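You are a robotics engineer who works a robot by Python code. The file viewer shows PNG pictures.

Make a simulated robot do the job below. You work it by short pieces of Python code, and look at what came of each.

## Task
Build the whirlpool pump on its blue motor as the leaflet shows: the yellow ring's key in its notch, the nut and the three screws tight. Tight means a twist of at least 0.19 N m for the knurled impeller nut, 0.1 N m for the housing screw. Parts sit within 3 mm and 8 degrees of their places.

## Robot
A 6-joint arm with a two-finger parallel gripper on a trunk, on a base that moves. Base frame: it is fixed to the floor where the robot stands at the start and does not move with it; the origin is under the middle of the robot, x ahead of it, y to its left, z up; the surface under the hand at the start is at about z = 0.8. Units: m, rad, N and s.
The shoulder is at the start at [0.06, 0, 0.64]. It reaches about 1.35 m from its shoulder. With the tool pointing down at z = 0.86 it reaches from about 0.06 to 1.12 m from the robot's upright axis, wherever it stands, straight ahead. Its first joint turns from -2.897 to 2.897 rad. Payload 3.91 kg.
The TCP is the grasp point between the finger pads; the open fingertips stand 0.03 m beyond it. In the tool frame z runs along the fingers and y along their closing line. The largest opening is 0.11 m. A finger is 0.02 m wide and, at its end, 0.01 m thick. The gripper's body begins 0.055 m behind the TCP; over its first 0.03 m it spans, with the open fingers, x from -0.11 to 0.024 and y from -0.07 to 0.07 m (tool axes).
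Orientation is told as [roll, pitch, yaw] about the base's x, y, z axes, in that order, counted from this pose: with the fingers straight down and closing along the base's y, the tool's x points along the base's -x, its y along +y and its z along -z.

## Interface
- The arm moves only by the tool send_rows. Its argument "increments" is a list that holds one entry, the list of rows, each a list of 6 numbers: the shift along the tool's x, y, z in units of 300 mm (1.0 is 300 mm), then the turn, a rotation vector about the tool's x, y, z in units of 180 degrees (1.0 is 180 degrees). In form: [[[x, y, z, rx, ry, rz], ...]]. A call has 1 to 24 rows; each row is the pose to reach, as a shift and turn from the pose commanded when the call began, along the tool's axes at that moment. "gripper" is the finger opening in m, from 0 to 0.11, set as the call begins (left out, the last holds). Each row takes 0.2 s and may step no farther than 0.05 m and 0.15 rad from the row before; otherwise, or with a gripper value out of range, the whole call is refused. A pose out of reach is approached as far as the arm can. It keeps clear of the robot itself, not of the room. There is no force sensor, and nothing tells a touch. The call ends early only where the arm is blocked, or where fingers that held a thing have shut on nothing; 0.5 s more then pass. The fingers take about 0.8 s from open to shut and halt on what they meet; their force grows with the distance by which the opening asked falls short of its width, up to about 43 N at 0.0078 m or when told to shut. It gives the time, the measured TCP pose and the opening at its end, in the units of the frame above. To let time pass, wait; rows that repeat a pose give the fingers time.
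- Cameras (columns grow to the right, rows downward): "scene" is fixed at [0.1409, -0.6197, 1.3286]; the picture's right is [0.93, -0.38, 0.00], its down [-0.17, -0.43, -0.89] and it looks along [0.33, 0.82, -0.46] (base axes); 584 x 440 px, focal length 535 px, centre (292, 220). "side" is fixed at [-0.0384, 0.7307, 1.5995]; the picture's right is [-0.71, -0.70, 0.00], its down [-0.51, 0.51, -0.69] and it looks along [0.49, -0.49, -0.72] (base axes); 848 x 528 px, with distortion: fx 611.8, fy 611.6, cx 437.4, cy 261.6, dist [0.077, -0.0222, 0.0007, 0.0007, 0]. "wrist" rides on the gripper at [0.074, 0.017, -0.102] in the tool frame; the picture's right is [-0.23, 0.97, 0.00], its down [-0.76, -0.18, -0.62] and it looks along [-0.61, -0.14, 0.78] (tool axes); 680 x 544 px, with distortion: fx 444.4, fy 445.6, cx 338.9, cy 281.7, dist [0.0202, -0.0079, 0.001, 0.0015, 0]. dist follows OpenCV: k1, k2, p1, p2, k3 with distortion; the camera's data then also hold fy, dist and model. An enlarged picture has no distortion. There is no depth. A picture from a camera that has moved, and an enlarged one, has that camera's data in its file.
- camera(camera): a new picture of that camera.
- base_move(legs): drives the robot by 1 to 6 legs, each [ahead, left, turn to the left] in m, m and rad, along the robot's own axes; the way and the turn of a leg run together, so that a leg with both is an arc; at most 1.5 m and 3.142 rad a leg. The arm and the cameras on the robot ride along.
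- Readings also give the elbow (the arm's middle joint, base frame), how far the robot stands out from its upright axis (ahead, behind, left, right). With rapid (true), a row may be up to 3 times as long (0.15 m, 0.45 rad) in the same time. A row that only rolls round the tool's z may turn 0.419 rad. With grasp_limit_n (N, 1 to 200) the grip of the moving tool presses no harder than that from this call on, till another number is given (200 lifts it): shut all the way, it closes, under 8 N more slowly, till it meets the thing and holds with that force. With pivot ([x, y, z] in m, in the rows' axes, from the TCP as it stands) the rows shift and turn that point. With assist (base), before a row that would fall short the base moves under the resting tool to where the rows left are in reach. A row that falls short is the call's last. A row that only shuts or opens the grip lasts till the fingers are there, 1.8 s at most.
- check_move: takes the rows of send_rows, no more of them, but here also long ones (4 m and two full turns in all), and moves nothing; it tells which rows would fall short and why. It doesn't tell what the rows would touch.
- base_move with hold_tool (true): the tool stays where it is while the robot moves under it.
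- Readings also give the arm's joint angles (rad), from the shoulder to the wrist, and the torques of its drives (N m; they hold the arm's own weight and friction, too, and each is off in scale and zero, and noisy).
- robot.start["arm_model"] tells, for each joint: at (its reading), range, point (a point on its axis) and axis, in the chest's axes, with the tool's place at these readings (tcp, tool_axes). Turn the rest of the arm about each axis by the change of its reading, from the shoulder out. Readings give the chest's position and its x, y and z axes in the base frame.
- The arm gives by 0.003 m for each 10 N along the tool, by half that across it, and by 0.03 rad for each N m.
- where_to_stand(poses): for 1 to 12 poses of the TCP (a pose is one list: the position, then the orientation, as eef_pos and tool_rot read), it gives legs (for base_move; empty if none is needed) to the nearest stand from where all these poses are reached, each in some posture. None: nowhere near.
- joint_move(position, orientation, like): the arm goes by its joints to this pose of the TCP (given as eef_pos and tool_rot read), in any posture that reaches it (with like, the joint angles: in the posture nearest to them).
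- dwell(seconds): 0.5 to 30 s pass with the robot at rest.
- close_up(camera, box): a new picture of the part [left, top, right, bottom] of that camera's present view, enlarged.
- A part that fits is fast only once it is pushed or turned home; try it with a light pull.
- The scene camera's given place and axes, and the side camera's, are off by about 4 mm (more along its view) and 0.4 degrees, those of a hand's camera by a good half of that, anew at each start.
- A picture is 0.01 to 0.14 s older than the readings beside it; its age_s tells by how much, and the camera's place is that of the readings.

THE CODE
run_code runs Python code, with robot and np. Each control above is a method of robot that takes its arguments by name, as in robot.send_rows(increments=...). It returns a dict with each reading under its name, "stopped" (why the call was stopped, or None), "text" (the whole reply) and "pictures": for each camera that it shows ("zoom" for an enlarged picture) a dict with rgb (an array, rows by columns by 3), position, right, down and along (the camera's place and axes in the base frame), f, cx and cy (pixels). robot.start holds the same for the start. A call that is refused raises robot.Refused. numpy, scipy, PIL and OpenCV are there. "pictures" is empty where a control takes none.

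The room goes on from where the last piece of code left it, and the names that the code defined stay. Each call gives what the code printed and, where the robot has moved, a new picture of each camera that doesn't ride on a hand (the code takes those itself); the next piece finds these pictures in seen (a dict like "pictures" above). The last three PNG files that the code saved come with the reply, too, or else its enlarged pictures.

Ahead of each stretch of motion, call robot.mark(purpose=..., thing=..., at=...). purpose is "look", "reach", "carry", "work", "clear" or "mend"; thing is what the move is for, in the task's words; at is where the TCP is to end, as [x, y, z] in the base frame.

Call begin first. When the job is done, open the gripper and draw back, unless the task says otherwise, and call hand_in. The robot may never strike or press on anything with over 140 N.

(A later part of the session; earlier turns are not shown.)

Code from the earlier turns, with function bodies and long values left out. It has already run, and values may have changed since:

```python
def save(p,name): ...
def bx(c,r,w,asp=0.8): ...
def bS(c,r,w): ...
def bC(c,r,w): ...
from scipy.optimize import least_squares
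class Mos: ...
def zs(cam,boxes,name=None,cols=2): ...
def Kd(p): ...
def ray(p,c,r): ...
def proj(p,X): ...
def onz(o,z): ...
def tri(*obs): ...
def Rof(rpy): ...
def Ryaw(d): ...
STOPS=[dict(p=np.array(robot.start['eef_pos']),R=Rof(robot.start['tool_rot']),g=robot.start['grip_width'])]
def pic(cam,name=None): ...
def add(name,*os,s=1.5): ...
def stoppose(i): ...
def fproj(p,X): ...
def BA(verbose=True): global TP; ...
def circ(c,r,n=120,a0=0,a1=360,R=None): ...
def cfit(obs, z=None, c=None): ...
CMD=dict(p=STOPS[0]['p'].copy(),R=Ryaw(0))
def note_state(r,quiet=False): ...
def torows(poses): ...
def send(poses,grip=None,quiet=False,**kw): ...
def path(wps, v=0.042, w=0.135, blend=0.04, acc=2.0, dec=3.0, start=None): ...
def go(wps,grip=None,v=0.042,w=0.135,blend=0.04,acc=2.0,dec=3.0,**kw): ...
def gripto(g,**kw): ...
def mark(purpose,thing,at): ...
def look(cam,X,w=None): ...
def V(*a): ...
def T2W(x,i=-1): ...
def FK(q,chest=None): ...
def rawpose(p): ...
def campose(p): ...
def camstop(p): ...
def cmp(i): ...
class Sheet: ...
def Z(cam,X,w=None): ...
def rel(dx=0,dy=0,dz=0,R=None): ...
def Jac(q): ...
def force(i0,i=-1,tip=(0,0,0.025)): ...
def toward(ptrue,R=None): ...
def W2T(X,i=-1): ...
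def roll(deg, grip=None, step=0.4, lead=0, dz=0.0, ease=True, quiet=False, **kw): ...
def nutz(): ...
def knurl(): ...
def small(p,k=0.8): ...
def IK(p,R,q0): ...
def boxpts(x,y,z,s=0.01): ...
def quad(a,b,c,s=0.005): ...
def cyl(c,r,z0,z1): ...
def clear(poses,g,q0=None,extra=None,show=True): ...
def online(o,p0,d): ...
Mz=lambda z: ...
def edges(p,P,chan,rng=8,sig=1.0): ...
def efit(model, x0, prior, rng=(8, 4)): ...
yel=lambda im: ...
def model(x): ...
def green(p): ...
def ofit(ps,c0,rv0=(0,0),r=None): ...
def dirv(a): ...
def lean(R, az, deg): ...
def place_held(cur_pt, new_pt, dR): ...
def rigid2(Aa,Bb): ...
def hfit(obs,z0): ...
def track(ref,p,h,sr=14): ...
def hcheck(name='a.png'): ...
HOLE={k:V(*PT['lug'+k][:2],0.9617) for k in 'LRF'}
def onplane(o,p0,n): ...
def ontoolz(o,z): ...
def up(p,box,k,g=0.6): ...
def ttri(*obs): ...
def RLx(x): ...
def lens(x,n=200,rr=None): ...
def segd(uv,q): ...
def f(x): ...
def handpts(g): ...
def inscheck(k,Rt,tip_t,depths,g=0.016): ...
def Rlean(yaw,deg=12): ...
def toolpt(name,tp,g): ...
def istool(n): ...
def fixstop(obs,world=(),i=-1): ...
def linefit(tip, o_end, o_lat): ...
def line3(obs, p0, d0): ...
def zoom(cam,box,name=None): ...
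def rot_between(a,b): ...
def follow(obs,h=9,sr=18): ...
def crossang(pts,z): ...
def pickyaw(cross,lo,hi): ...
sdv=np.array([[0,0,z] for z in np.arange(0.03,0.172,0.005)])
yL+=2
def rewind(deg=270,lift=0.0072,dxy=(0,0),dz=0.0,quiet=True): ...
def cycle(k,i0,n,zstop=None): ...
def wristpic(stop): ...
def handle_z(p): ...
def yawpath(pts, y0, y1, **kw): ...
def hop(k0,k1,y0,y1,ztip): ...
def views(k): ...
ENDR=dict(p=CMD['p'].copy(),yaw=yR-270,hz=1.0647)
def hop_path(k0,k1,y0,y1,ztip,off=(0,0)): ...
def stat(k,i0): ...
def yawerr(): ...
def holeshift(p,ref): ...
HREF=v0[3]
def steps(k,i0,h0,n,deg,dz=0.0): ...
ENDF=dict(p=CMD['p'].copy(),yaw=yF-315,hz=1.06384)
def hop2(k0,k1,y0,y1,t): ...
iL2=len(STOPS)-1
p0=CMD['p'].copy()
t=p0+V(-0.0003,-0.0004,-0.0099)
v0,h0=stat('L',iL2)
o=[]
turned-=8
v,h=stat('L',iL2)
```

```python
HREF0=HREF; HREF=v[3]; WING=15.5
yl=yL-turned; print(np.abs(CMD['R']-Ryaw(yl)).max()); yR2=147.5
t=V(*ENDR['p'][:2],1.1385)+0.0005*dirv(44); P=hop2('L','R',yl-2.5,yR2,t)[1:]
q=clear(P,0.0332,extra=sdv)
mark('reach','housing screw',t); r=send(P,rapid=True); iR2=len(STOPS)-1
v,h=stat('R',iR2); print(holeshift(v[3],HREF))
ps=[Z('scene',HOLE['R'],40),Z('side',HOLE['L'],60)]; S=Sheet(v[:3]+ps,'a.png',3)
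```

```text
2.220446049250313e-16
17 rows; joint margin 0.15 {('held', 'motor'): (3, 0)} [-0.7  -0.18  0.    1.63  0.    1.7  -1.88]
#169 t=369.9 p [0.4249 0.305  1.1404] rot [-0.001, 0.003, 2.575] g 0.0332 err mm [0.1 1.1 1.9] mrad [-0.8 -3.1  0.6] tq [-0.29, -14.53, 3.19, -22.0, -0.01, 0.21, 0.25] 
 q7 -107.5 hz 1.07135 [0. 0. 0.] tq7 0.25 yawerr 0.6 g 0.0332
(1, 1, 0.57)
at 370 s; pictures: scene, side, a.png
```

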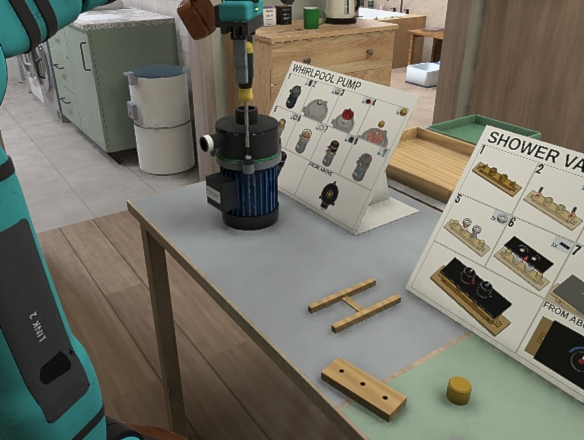

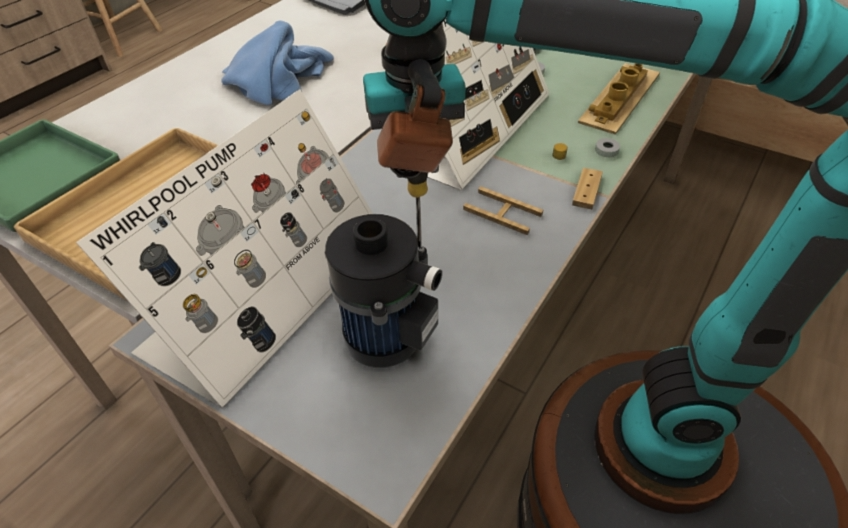

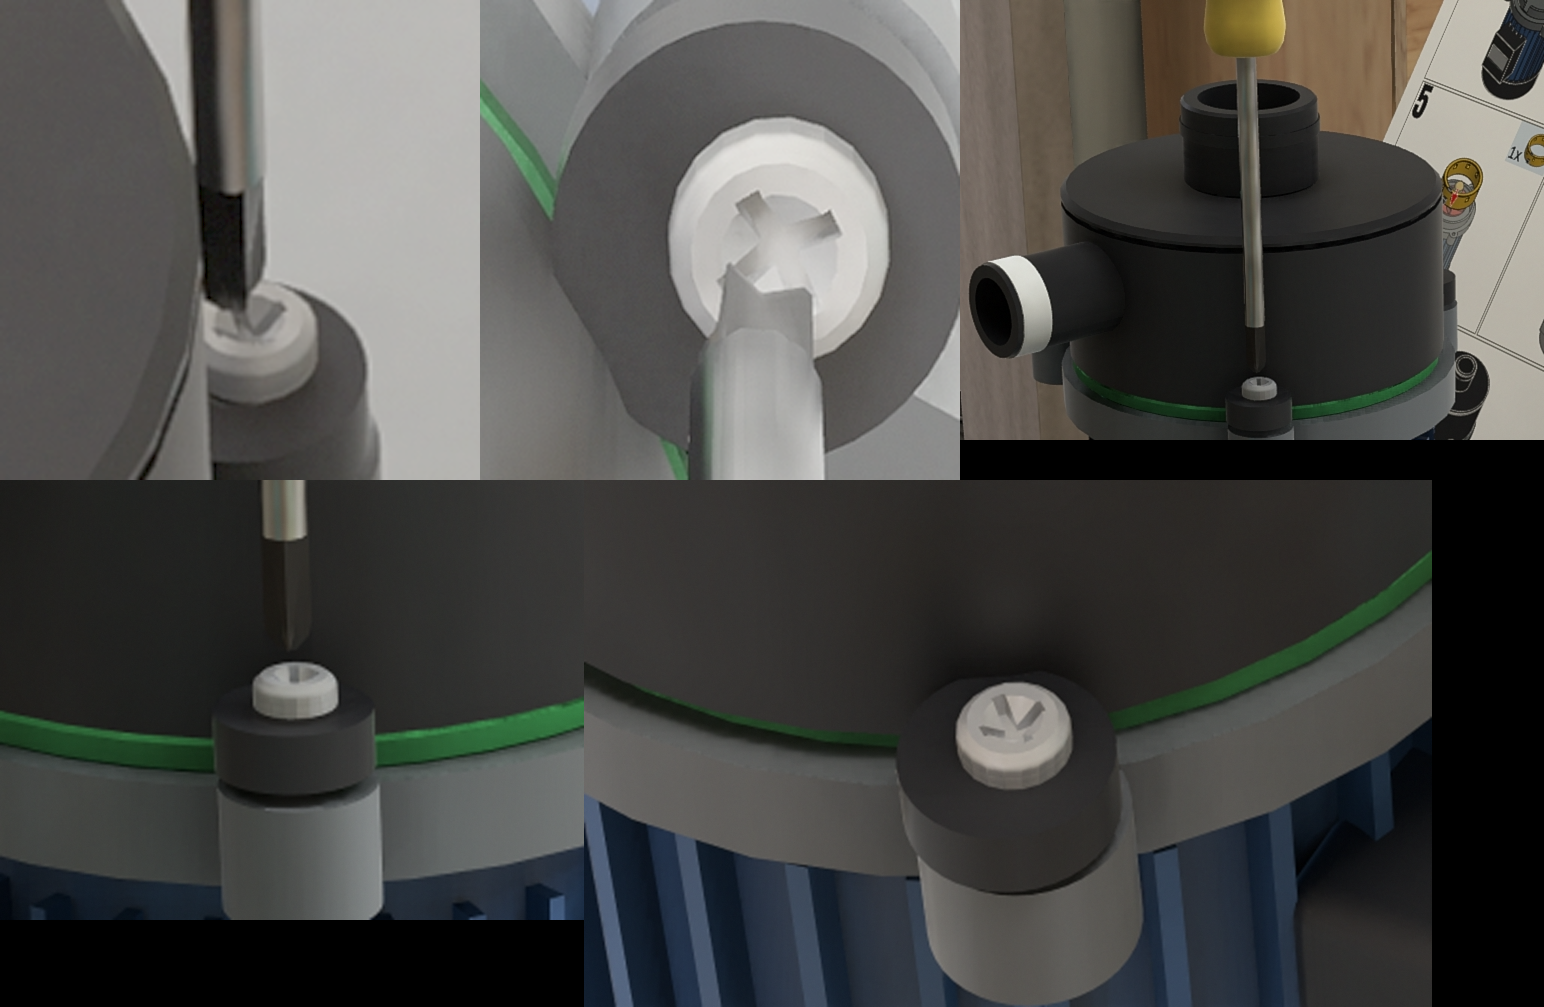

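```python
p0=CMD['p'].copy(); d2=V(0.00005,-0.0018,0); t=p0+d2+V(0,0,-0.0104)
mark('reach','housing screw',t)
r=send([(p0+d2*f+V(0,0,-d),CMD['R']) for f,d in ((0.8,0.0007),(1,0.0025),(1,0.0055),(1,0.0085),(1,0.0104))],quiet=True)
v0,h0=stat('R',iR2); o=[v0]; turned=0
if h0<1.0657:
    mark('work','housing screw',t-V(0,0,0.001))
    for d in (90,45,45):
        r=roll(d,dz=d/360*0.001,quiet=True,ease=False); turned+=d; v,h=stat('R',iR2); o.append(v)
        if r['stopped'] or STOPS[-1]['tq'][6]>0.33 or h>h0+0.0005: break
Sheet([p for v in (o[0],o[-1]) for p in v[:3]]+[Z('scene',HOLE['R'],40),Z('side',HOLE['L'],60)],'a.png',3)
```

```text
q7 -107.8 hz 1.06516 [-0.2  0.3 10.6] tq7 0.24 yawerr 0.6 g 0.0332
 q7 -18.3 hz 1.06467 [-0.6 -0.1 11.1] tq7 0.1 yawerr 8.4 g 0.0332
 q7 26.8 hz 1.06471 [-0.9 -0.4  8.3] tq7 -0.05 yawerr 5.8 g 0.0332
 q7 71.8 hz 1.06478 [-1.8  0.8  8.4] tq7 0.05 yawerr 6.2 g 0.0332
at 374 s; pictures: scene, side, a.png
```

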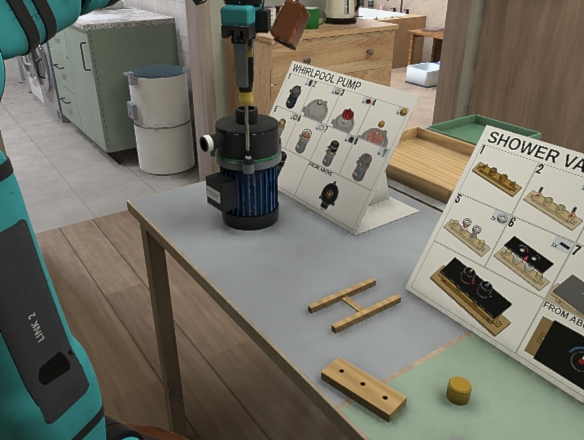

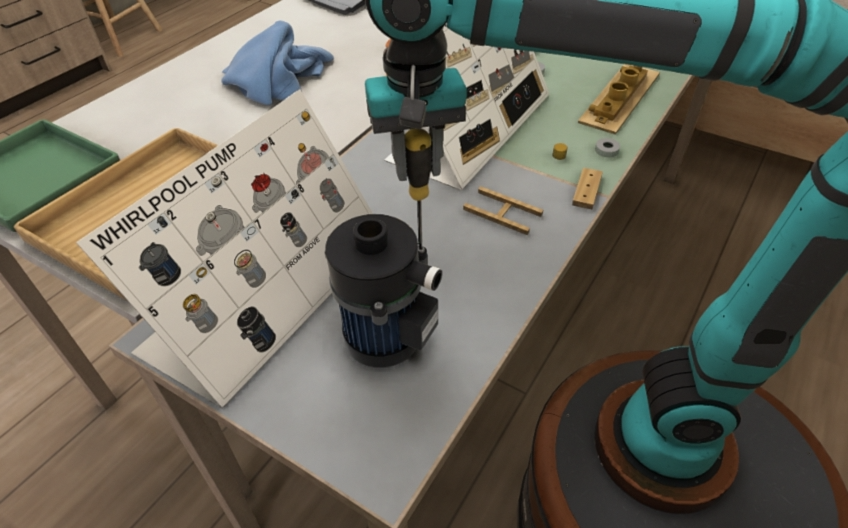

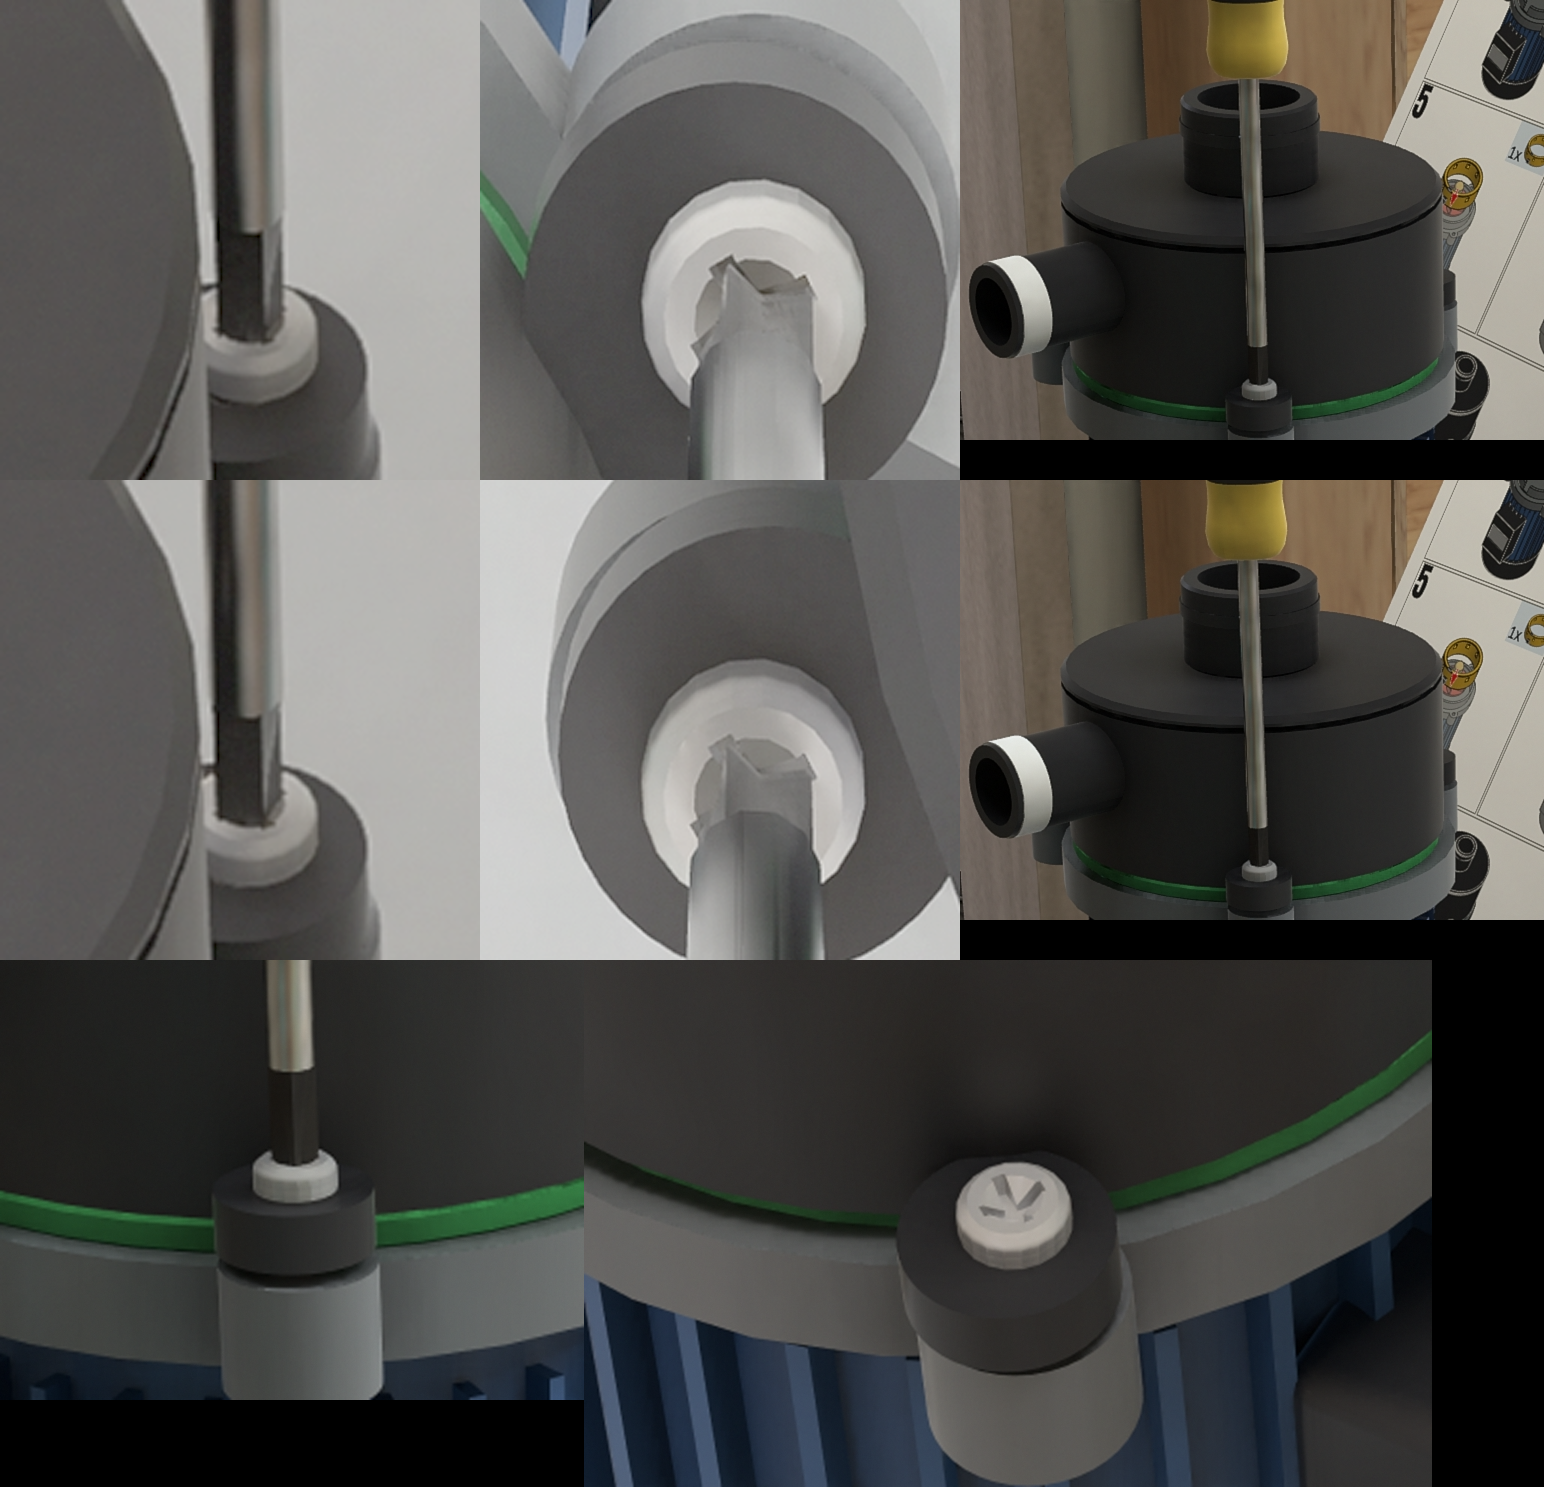

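```python
o=[]; hard=False
for d in (45,45):
    r=roll(d,dz=d/360*0.001,quiet=True,ease=False); turned+=d; v,h=stat('R',iR2); o.append(v)
    if r['stopped'] or STOPS[-1]['tq'][6]>0.33 or h>1.0654: hard=True; break
if not hard:
    r=rewind(lift=0.0098); turned=0; v,h=stat('R',iR2); o.append(v)
    if h<1.0652 and not r['stopped']:
        for d in (30,)*9:
            r=roll(d,dz=d/360*0.001,quiet=True,ease=False); turned+=d; v,h=stat('R',iR2); o.append(v)
            if r['stopped'] or STOPS[-1]['tq'][6]>0.33 or h>1.0654 or yawerr()>14: break
print(turned,holeshift(v[3],HREF))
Sheet([p for v in o[-2:] for p in v[:3]]+[Z('scene',HOLE['R'],40),Z('side',HOLE['L'],60)],'a.png',3)
```

```text
q7 116.9 hz 1.06462 [-0.7  2.   8.3] tq7 0.16 yawerr 4.6 g 0.0332
 q7 161.5 hz 1.06446 [-0.1  1.7  8.2] tq7 0.02 yawerr 9.0 g 0.0332
 q7 -107.5 hz 1.06442 [ 0.6  1.  11.2] tq7 0.17 yawerr -5.4 g 0.0332
 q7 -78.1 hz 1.06431 [-1.   0.2 11.8] tq7 0.04 yawerr 3.2 g 0.0332
 q7 -48.1 hz 1.06405 [-0.5 -0.  11.1] tq7 0.07 yawerr 5.8 g 0.0332
 q7 -18.1 hz 1.06406 [-1.5  0.3 11.6] tq7 0.12 yawerr 1.4 g 0.0332
 q7 11.9 hz 1.06383 [-0.9  0.5 10.7] tq7 0.14 yawerr 0.0 g 0.0332
 q7 41.8 hz 1.0638 [-1.4  0.9 12.4] tq7 0.29 yawerr 4.6 g 0.0332
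 q7 71.7 hz 1.06405 [-1.6  0.7 11.5] tq7 0.19 yawerr 7.2 g 0.0332
 q7 101.5 hz 1.06399 [-1.7  2.1 12.2] tq7 0.27 yawerr 8.8 g 0.0332
 q7 131.0 hz 1.06389 [-0.   1.9 11.4] tq7 0.51 yawerr 17.4 g 0.0332
240 (1, 2, 0.78)
at 389 s; pictures: scene, side, a.png
```

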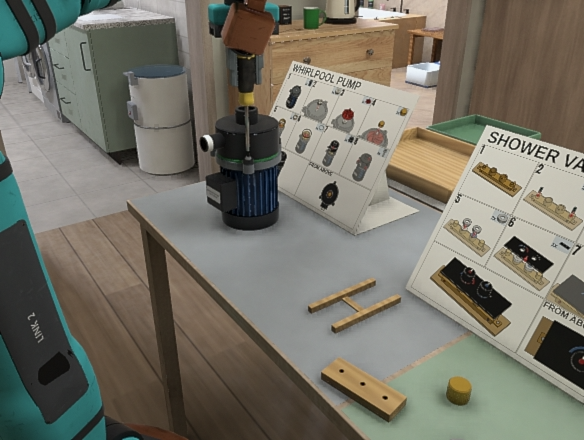

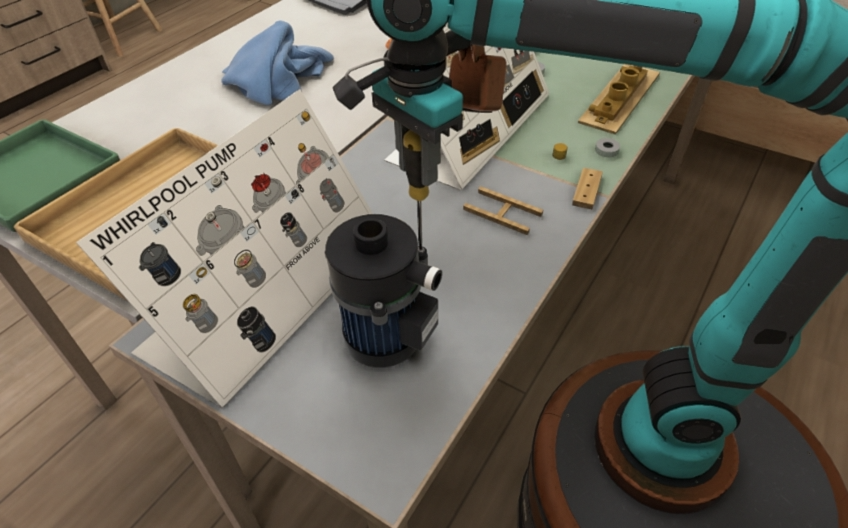

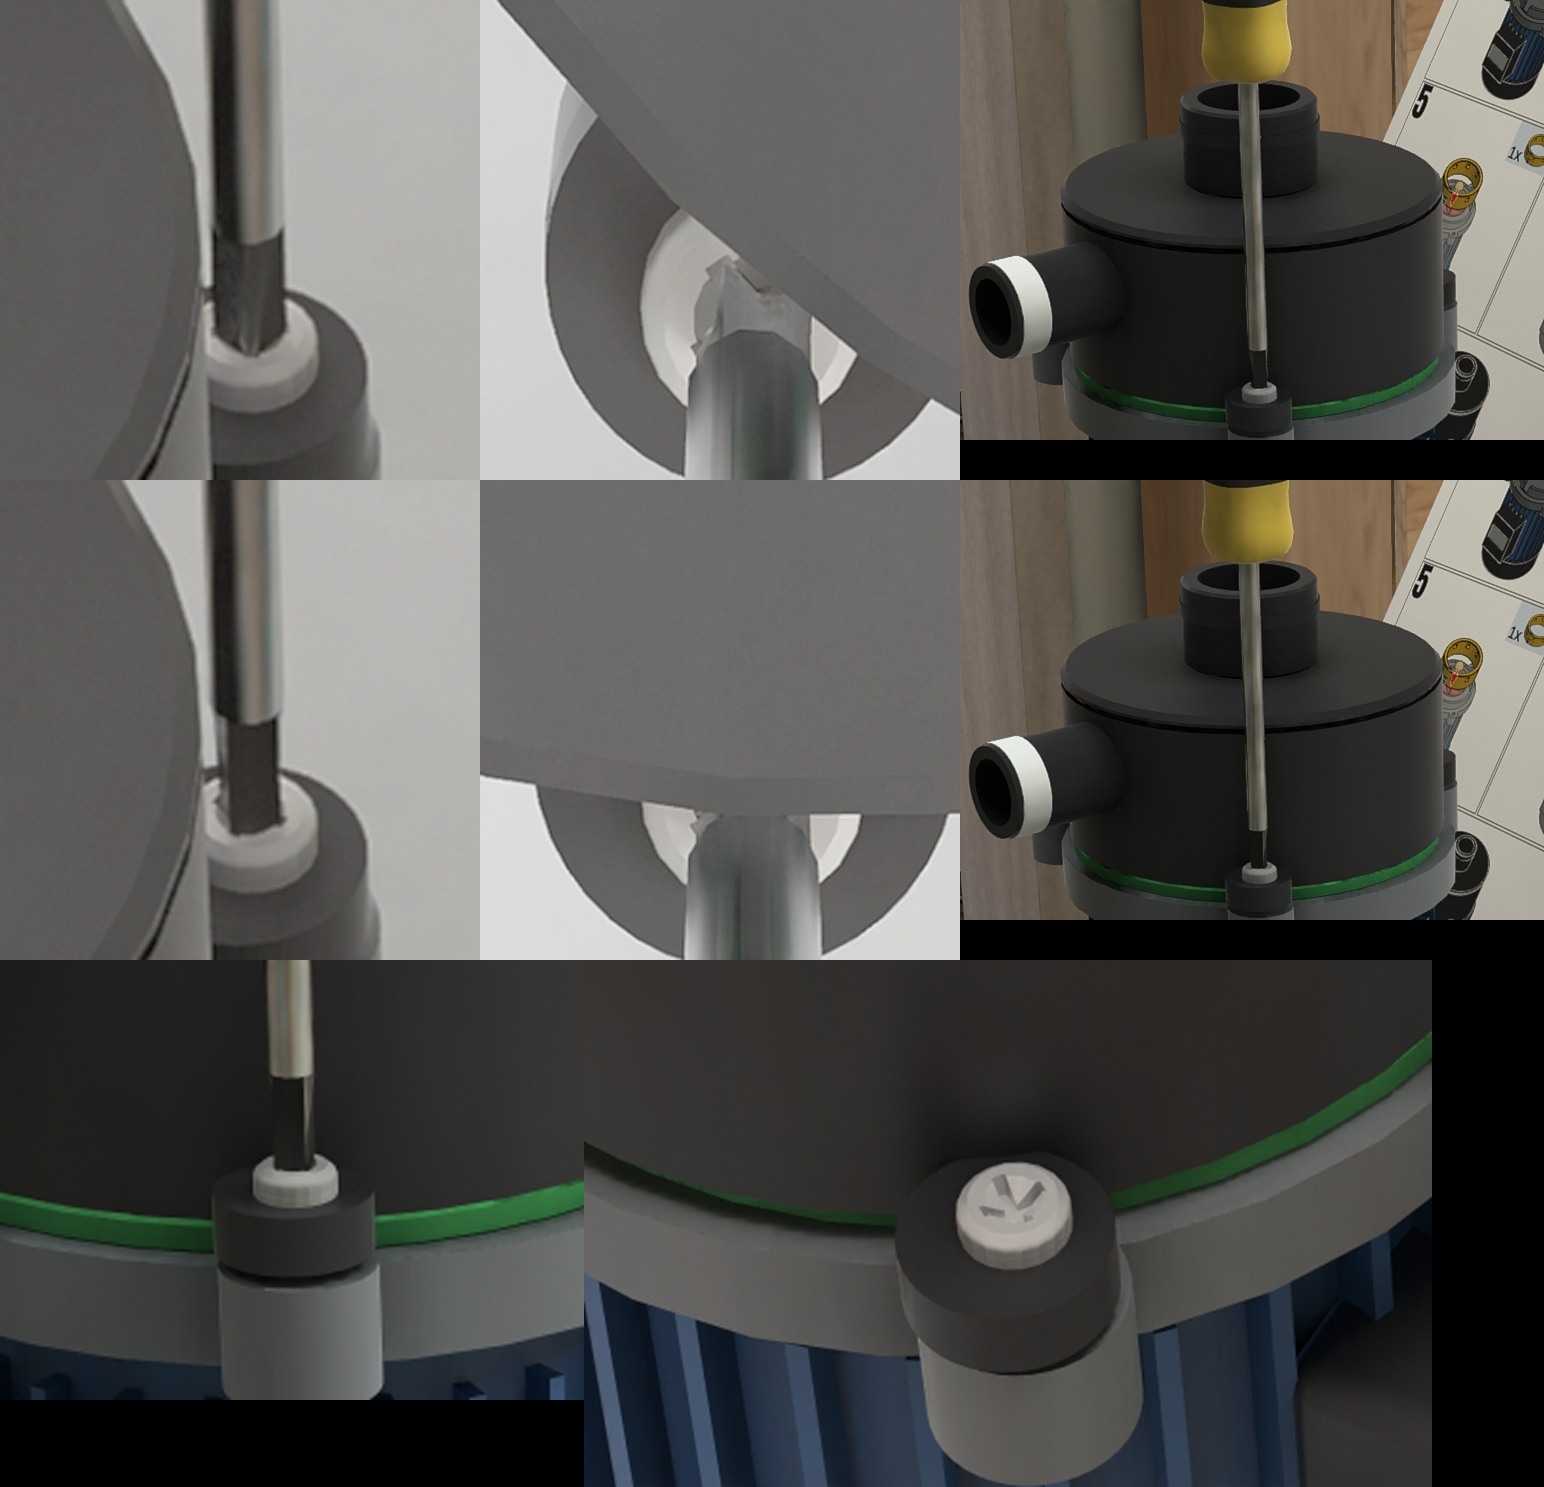

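```python
r=roll(8,quiet=True,ease=False); turned+=8; v,h=stat('R',iR2); print(turned,holeshift(v[3],HREF))
Sheet(o[-1][:3]+v[:3],'a.png',3)
```

```text
q7 139.2 hz 1.06375 [-0.6  3.  11.3] tq7 0.51 yawerr 14.1 g 0.0332
248 (1, 3, 0.75)
at 389 s; pictures: scene, side, a.png
```

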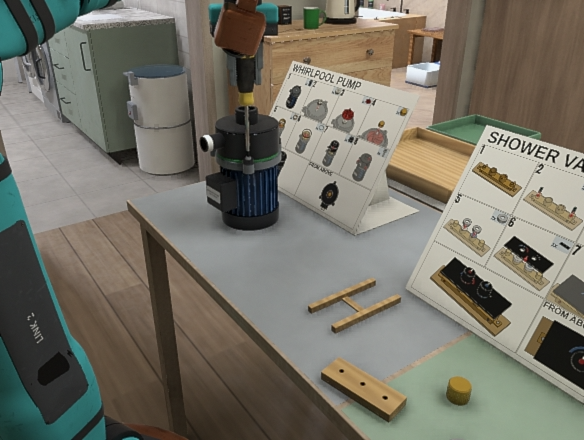

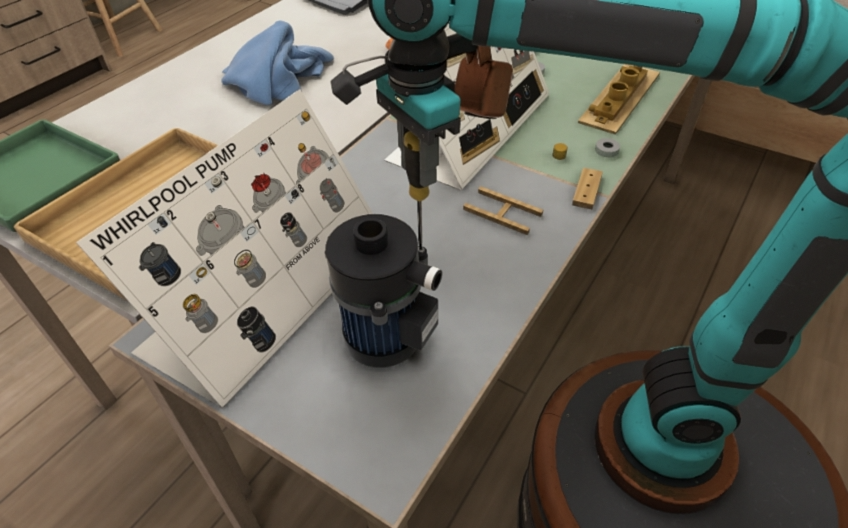

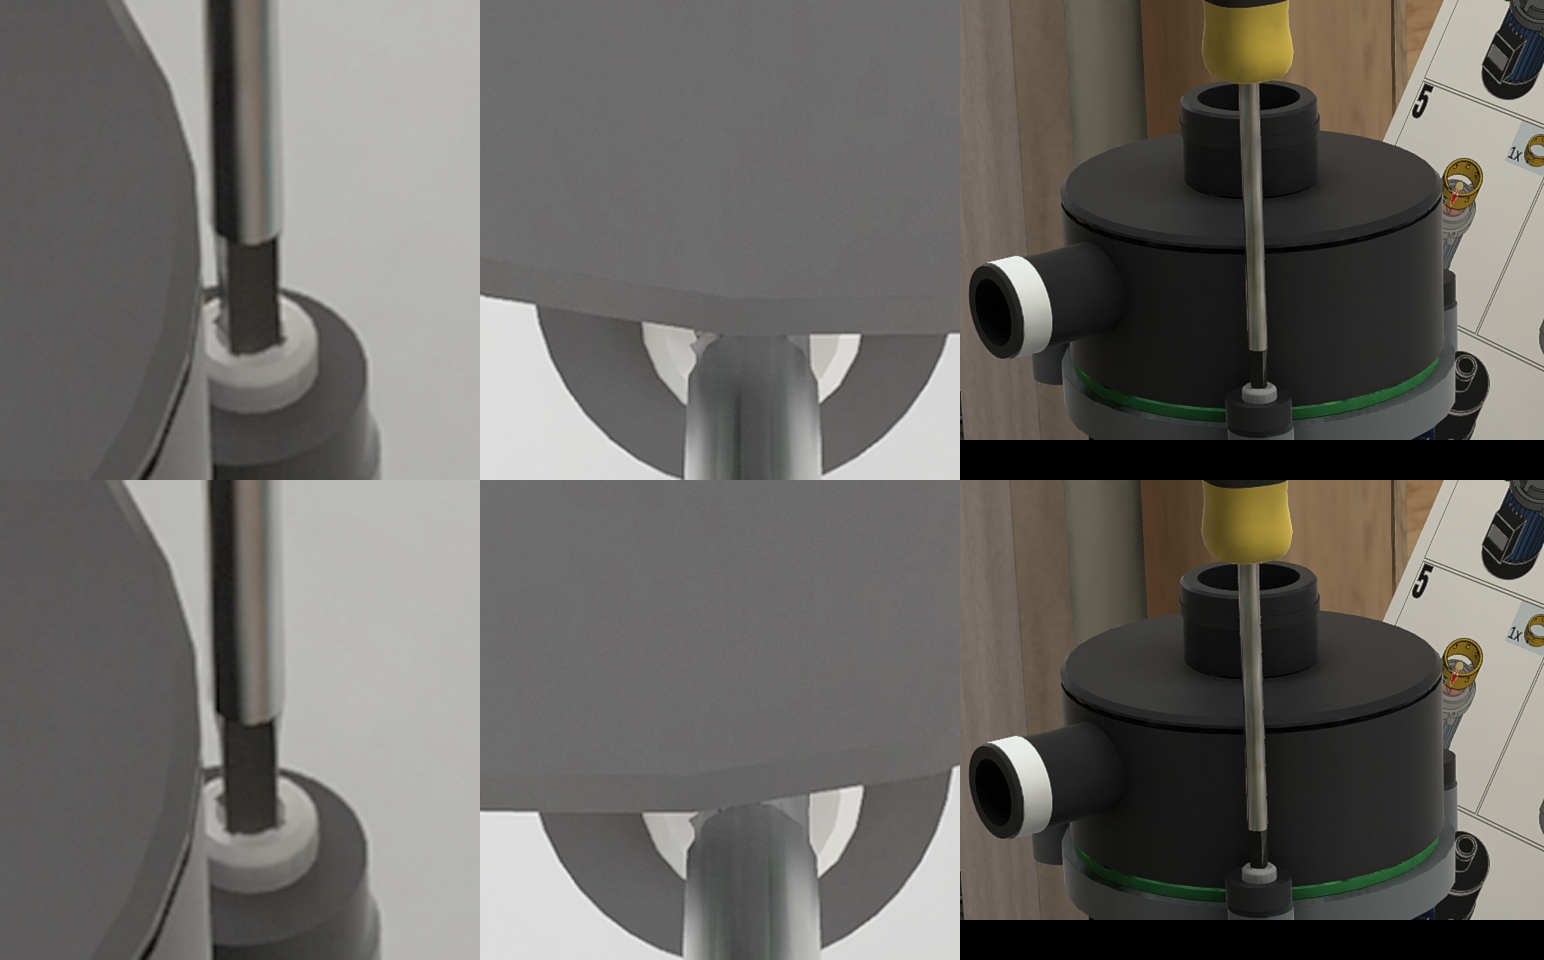

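```python
ps=[Z('side',HOLE['L']-V(0,0,0.012),64),Z('side',HOLE['R']-V(0,0,0.012),64),Z('scene',HOLE['R']-V(0,0,0.012),36)]
ps=[up(p,(int(p['rgb'].shape[1]/2-190),0,int(p['rgb'].shape[1]/2+190),p['rgb'].shape[0]),1.5,g=0.7) for p in ps]
S=Sheet(ps,'a.png',3); print(S.org)
```

```text
[(0, 0), (570, 0), (1140, 0)]
at 389 s; pictures: a.png
```

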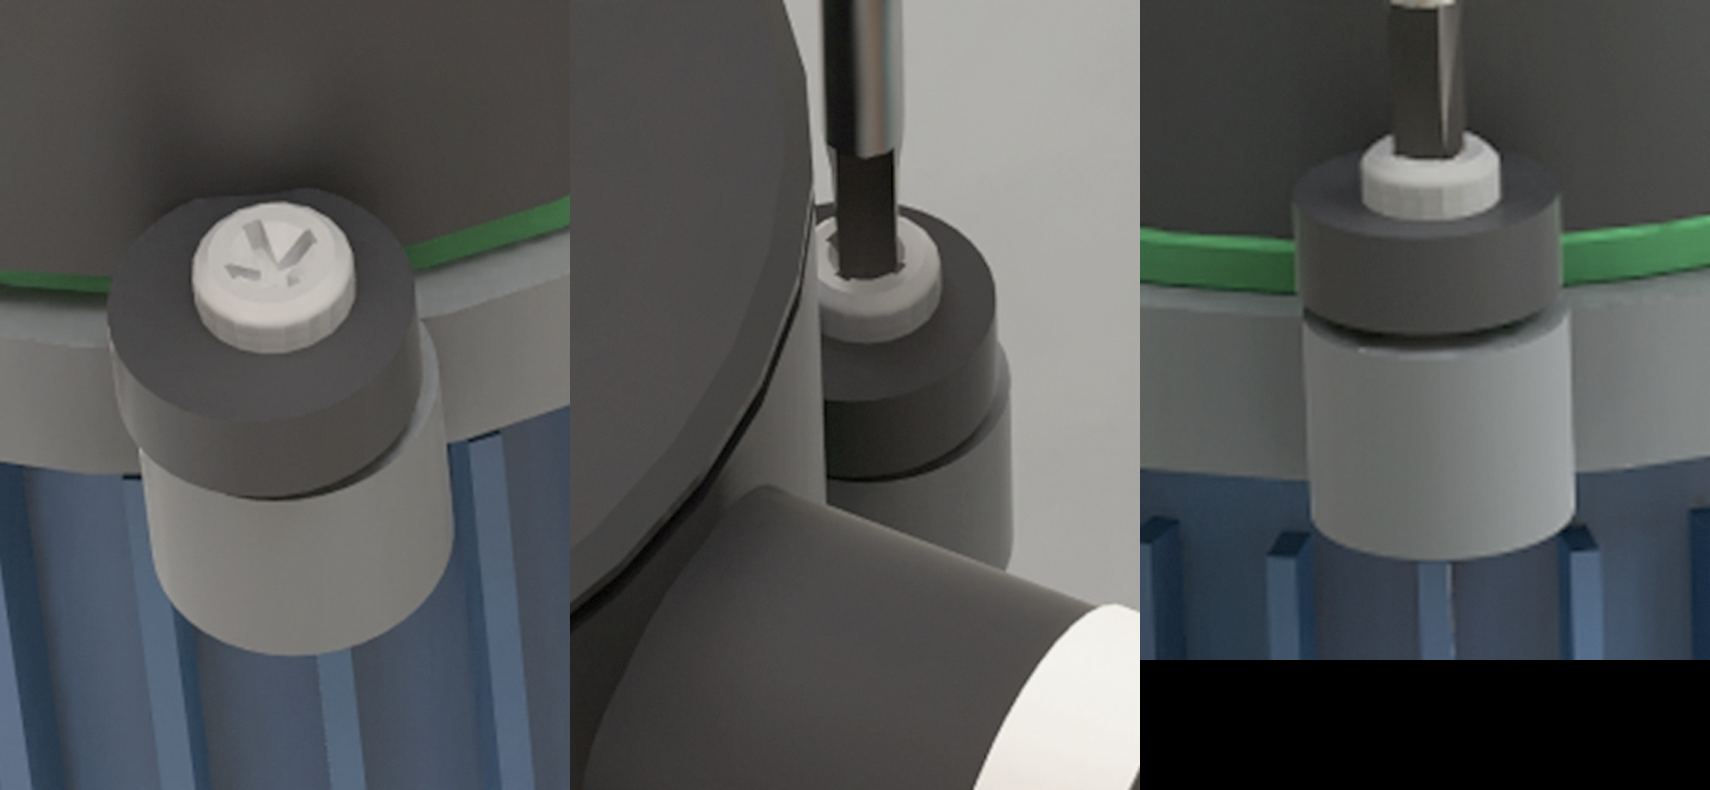

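```python
def cfit(head,lug,c0,zb):
    def f(x):
        return np.concatenate([[np.linalg.norm(onz(S(*u),x[2])[:2]-x[:2])-x[3] for u in head],[np.linalg.norm(onz(S(*u),zb)[:2]-x[:2])-x[4] for u in lug]])*1000
    s=least_squares(f,[*c0[:2],zb+0.026,0.0055,0.0105],x_scale=0.001); print(np.round(1000*(s.x-[*c0[:2],zb,0,0]),2),np.round(s.fun,2))
cfit([(273,352),(230,340),(320,338),(195,292),(356,286)],[(295,656),(200,626),(400,622),(153,548),(453,530)],HOLE['L'],0.9352)
cfit([(1432,219),(1380,210),(1485,209),(1362,197),(1501,195)],[(1440,561),(1340,541),(1550,539),(1310,513),(1576,510)],HOLE['R'],0.9352)
```

```text
[-0.14 -0.11 27.09  5.46 10.44] [ 0.11 -0.14 -0.    0.03 -0.01  0.08 -0.1  -0.01  0.06 -0.03]
[-0.19 -0.74 26.85  5.47 10.57] [ 0.09 -0.16  0.02  0.12 -0.07  0.12 -0.32  0.12  0.19 -0.11]
at 389 s; pictures: none, as the robot has not moved
```

```python
o=[]
for d in (12,12):
    r=roll(d,quiet=True,ease=False); turned+=d; v,h=stat('R',iR2); o.append(v); print(turned,holeshift(v[3],HREF))
    if r['stopped'] or STOPS[-1]['tq'][6]>0.66 or yawerr()>22: break
ps=[Z('side',HOLE['L']-V(0,0,0.012),64),Z('side',HOLE['R']-V(0,0,0.012),64),Z('scene',HOLE['R']-V(0,0,0.012),36)]
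ps=[up(p,(int(p['rgb'].shape[1]/2-190),0,int(p['rgb'].shape[1]/2+190),p['rgb'].shape[0]),1.5,g=0.7) for p in ps]
S=Sheet(ps+v[:3],'a.png',3)
```

```text
q7 151.0 hz 1.0637 [-0.2  1.7 11.4] tq7 0.75 yawerr 18.5 g 0.0332
260 (1, 3, 0.67)
at 390 s; pictures: scene, side, a.png
```

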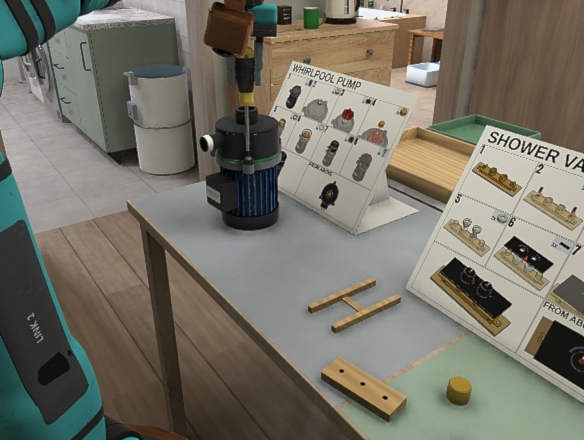

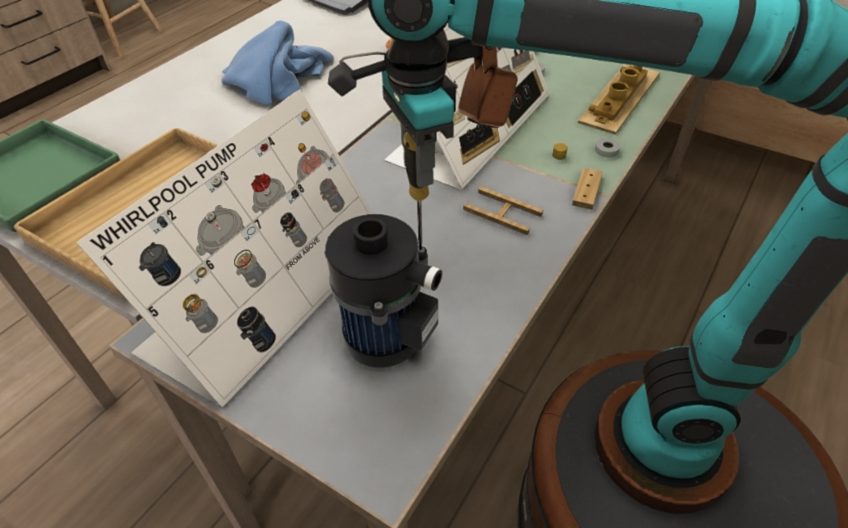

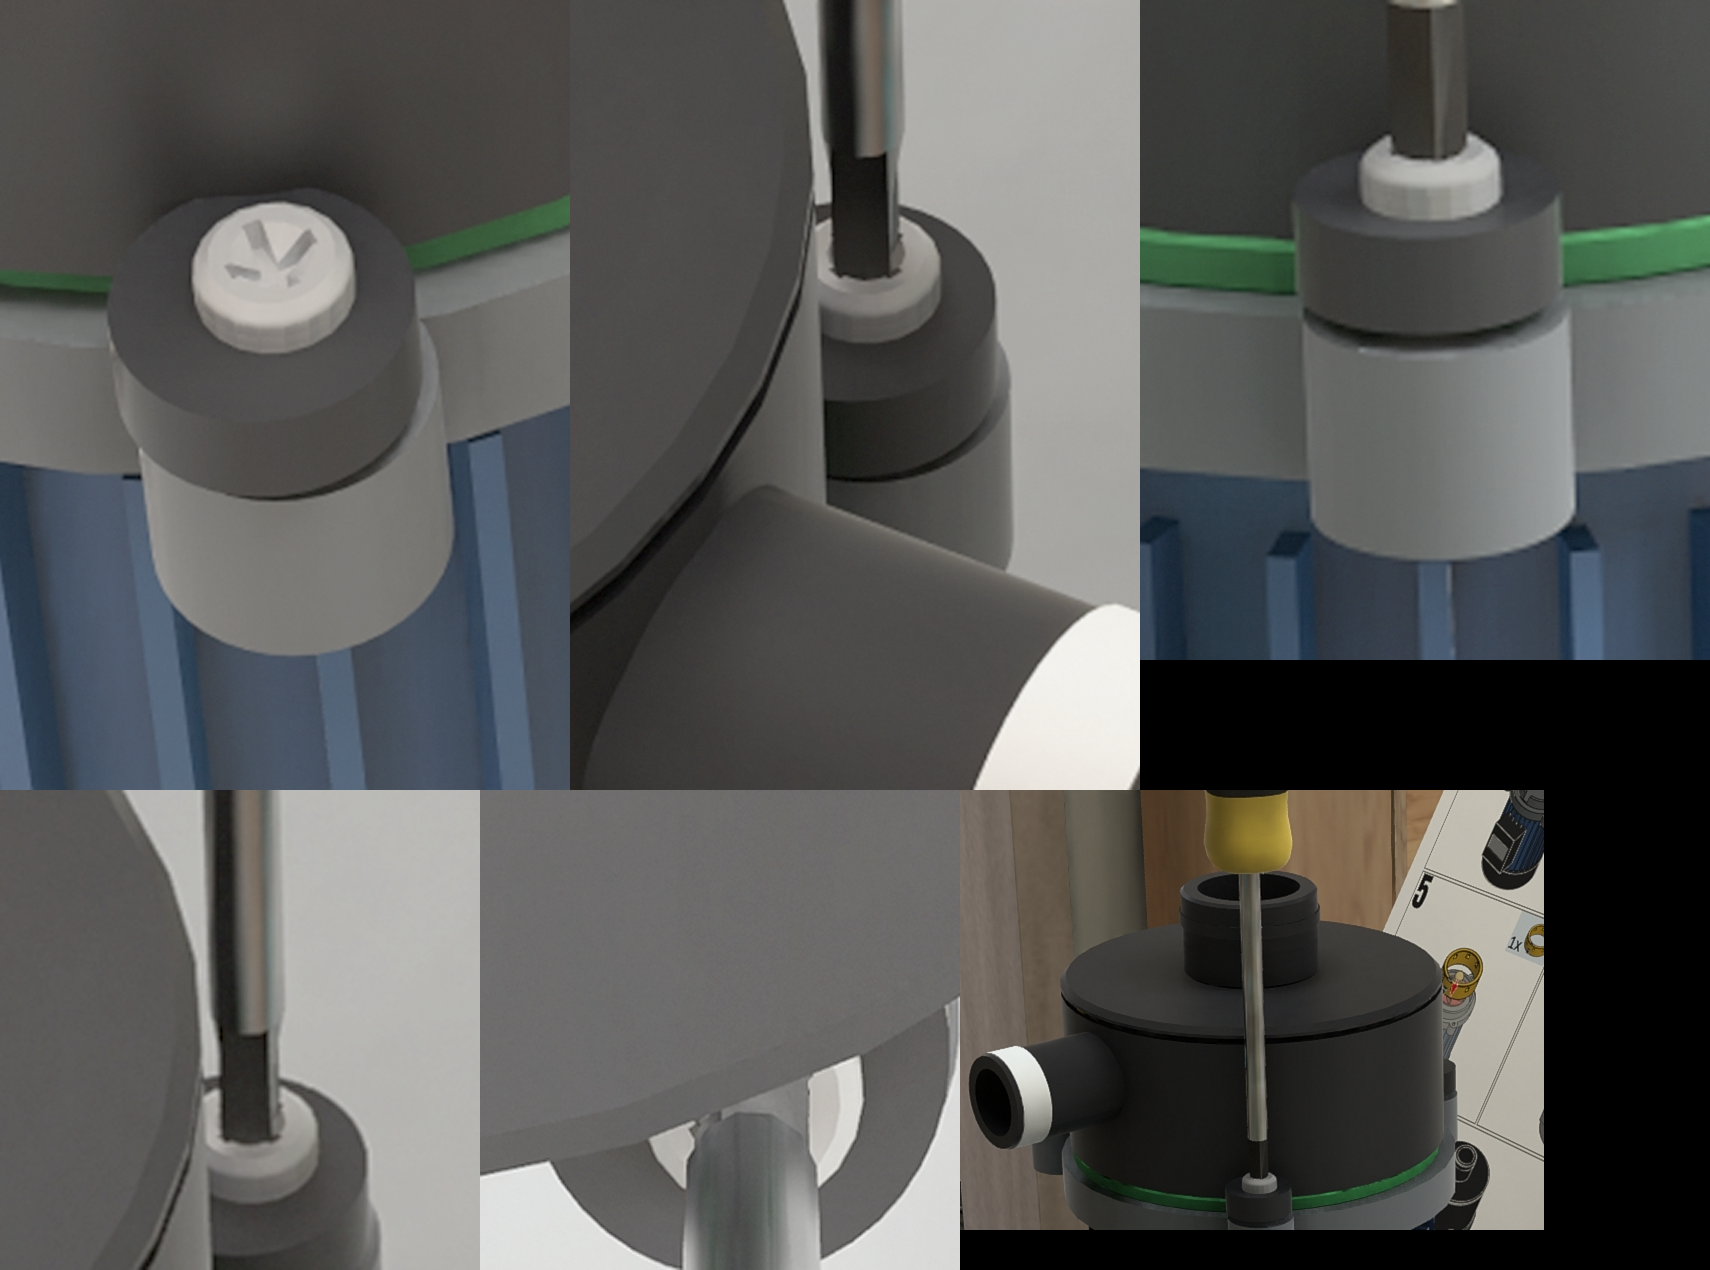

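```python
yr=yR2-turned; print(np.abs(CMD['R']-Ryaw(yr)).max()); yF2=151.0
t=ENDF['p']+V(0.0004,0.0004,0.0107); P=hop2('R','F',yr+1.0,yF2,t)
q=clear(P,0.0332,extra=sdv)
mark('reach','housing screw',t); r=send(P,rapid=True); iF2=len(STOPS)-1
v,h=stat('F',iF2); print(holeshift(v[3],HREF))
ps=[Z('scene',HOLE['R'],40),Z('side',HOLE['R'],60)]; S=Sheet(v[1:3]+ps,'a.png',2)
```

```text
4.440892098500626e-16
19 rows; joint margin 0.15 {('held', 'motor'): (4, 0)} [-0.71  0.03  0.    1.41  0.    1.7  -1.92]
#187 t=394.3 p [0.5186 0.3952 1.1396] rot [0.002, 0.005, 2.634] g 0.0332 err mm [1.6 0.3 1.6] mrad [-4.2 -3.4 -1.5] tq [-0.47, -26.81, 2.64, -22.35, 0.07, 0.16, 0.21] 
 q7 -109.9 hz 1.07109 [0. 0. 0.] tq7 0.21 yawerr -1.5 g 0.0332
(1, 3, 0.54)
at 394 s; pictures: scene, side, a.png
```

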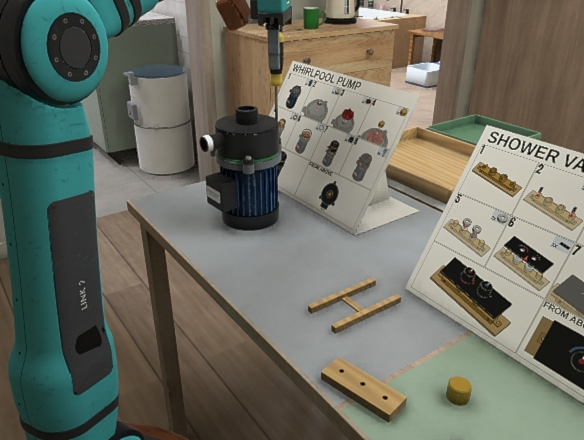

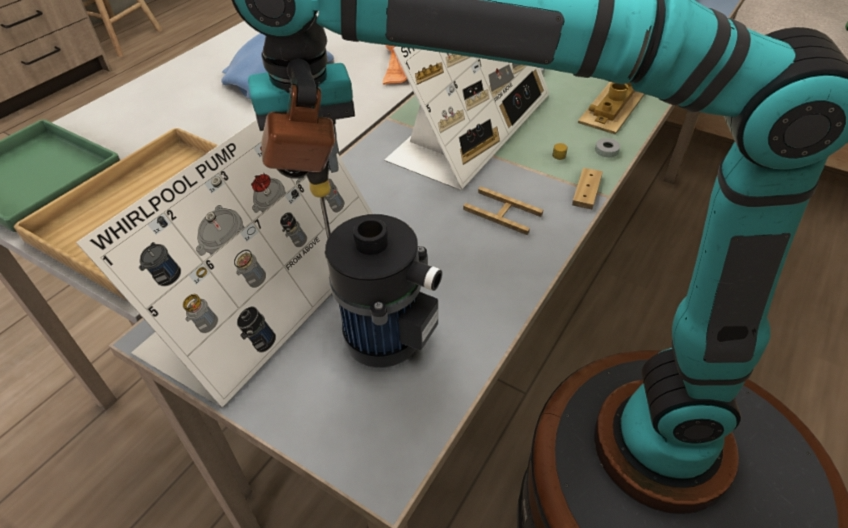

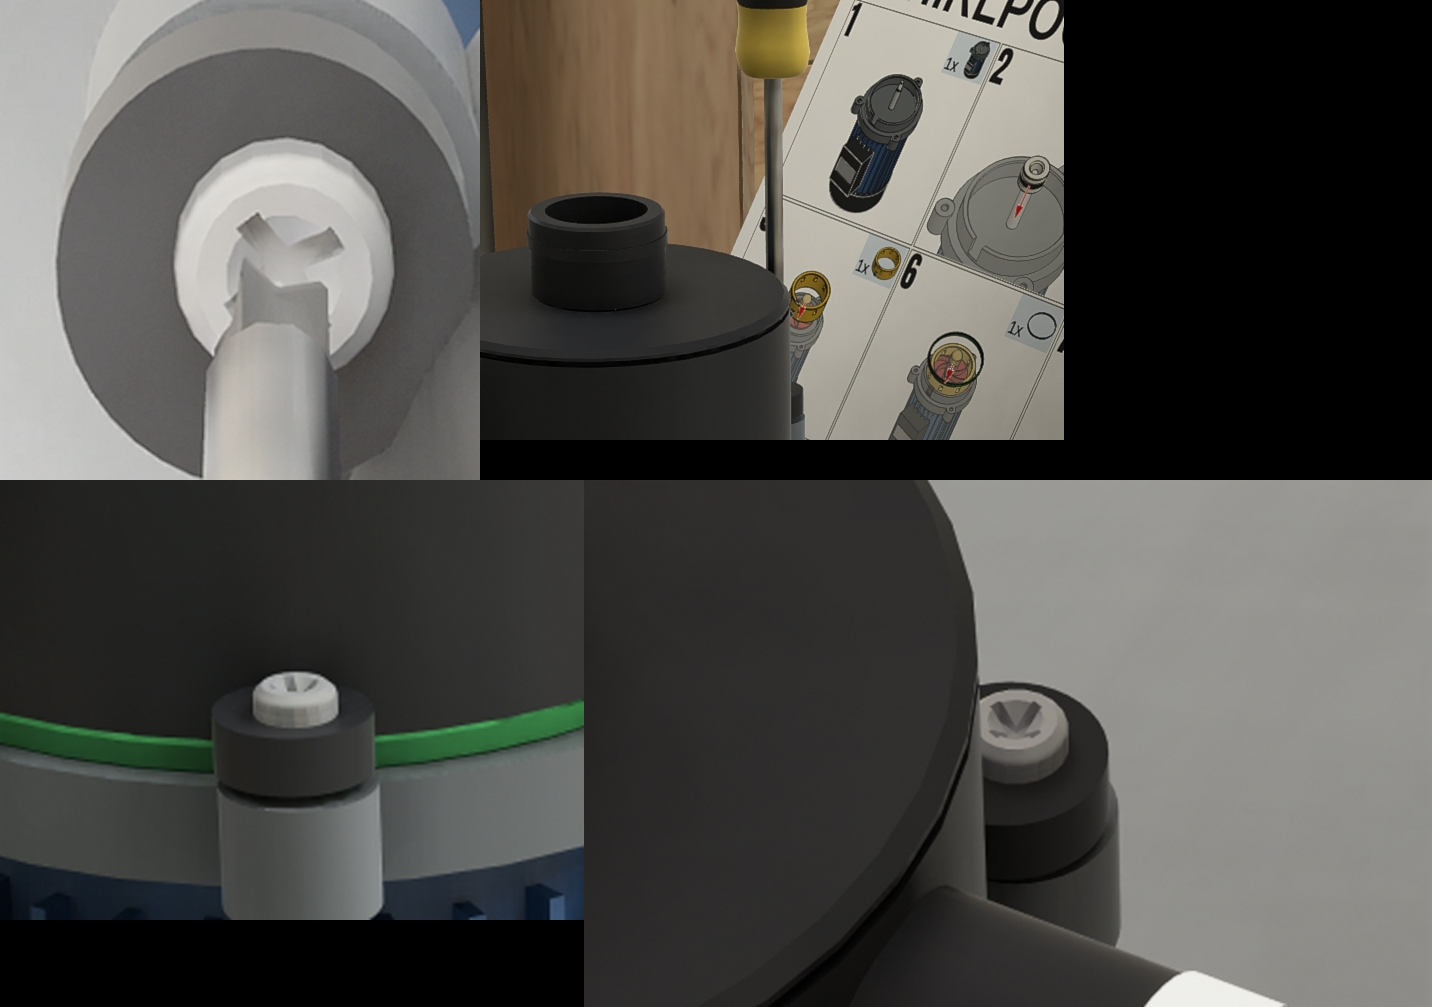

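```python
ps=[Z('side',HOLE['L']+V(0,0,0.004),50),Z('side',HOLE['R']+V(0,0,0.004),50)]
ps=[up(p,(424-110,263-100,424+110,263+100),3.5,g=1.0) for p in ps]
S=Sheet(ps,'a.png',2); print('expected L',(yl-8+2.4+14.5)%90,'R',(yr+1+14.5)%90, 'L before',(yL+10)%90)
```

```text
expected L 68.89872606152466 R 83.0 L before 11.99872606152465
at 394 s; pictures: a.png
```

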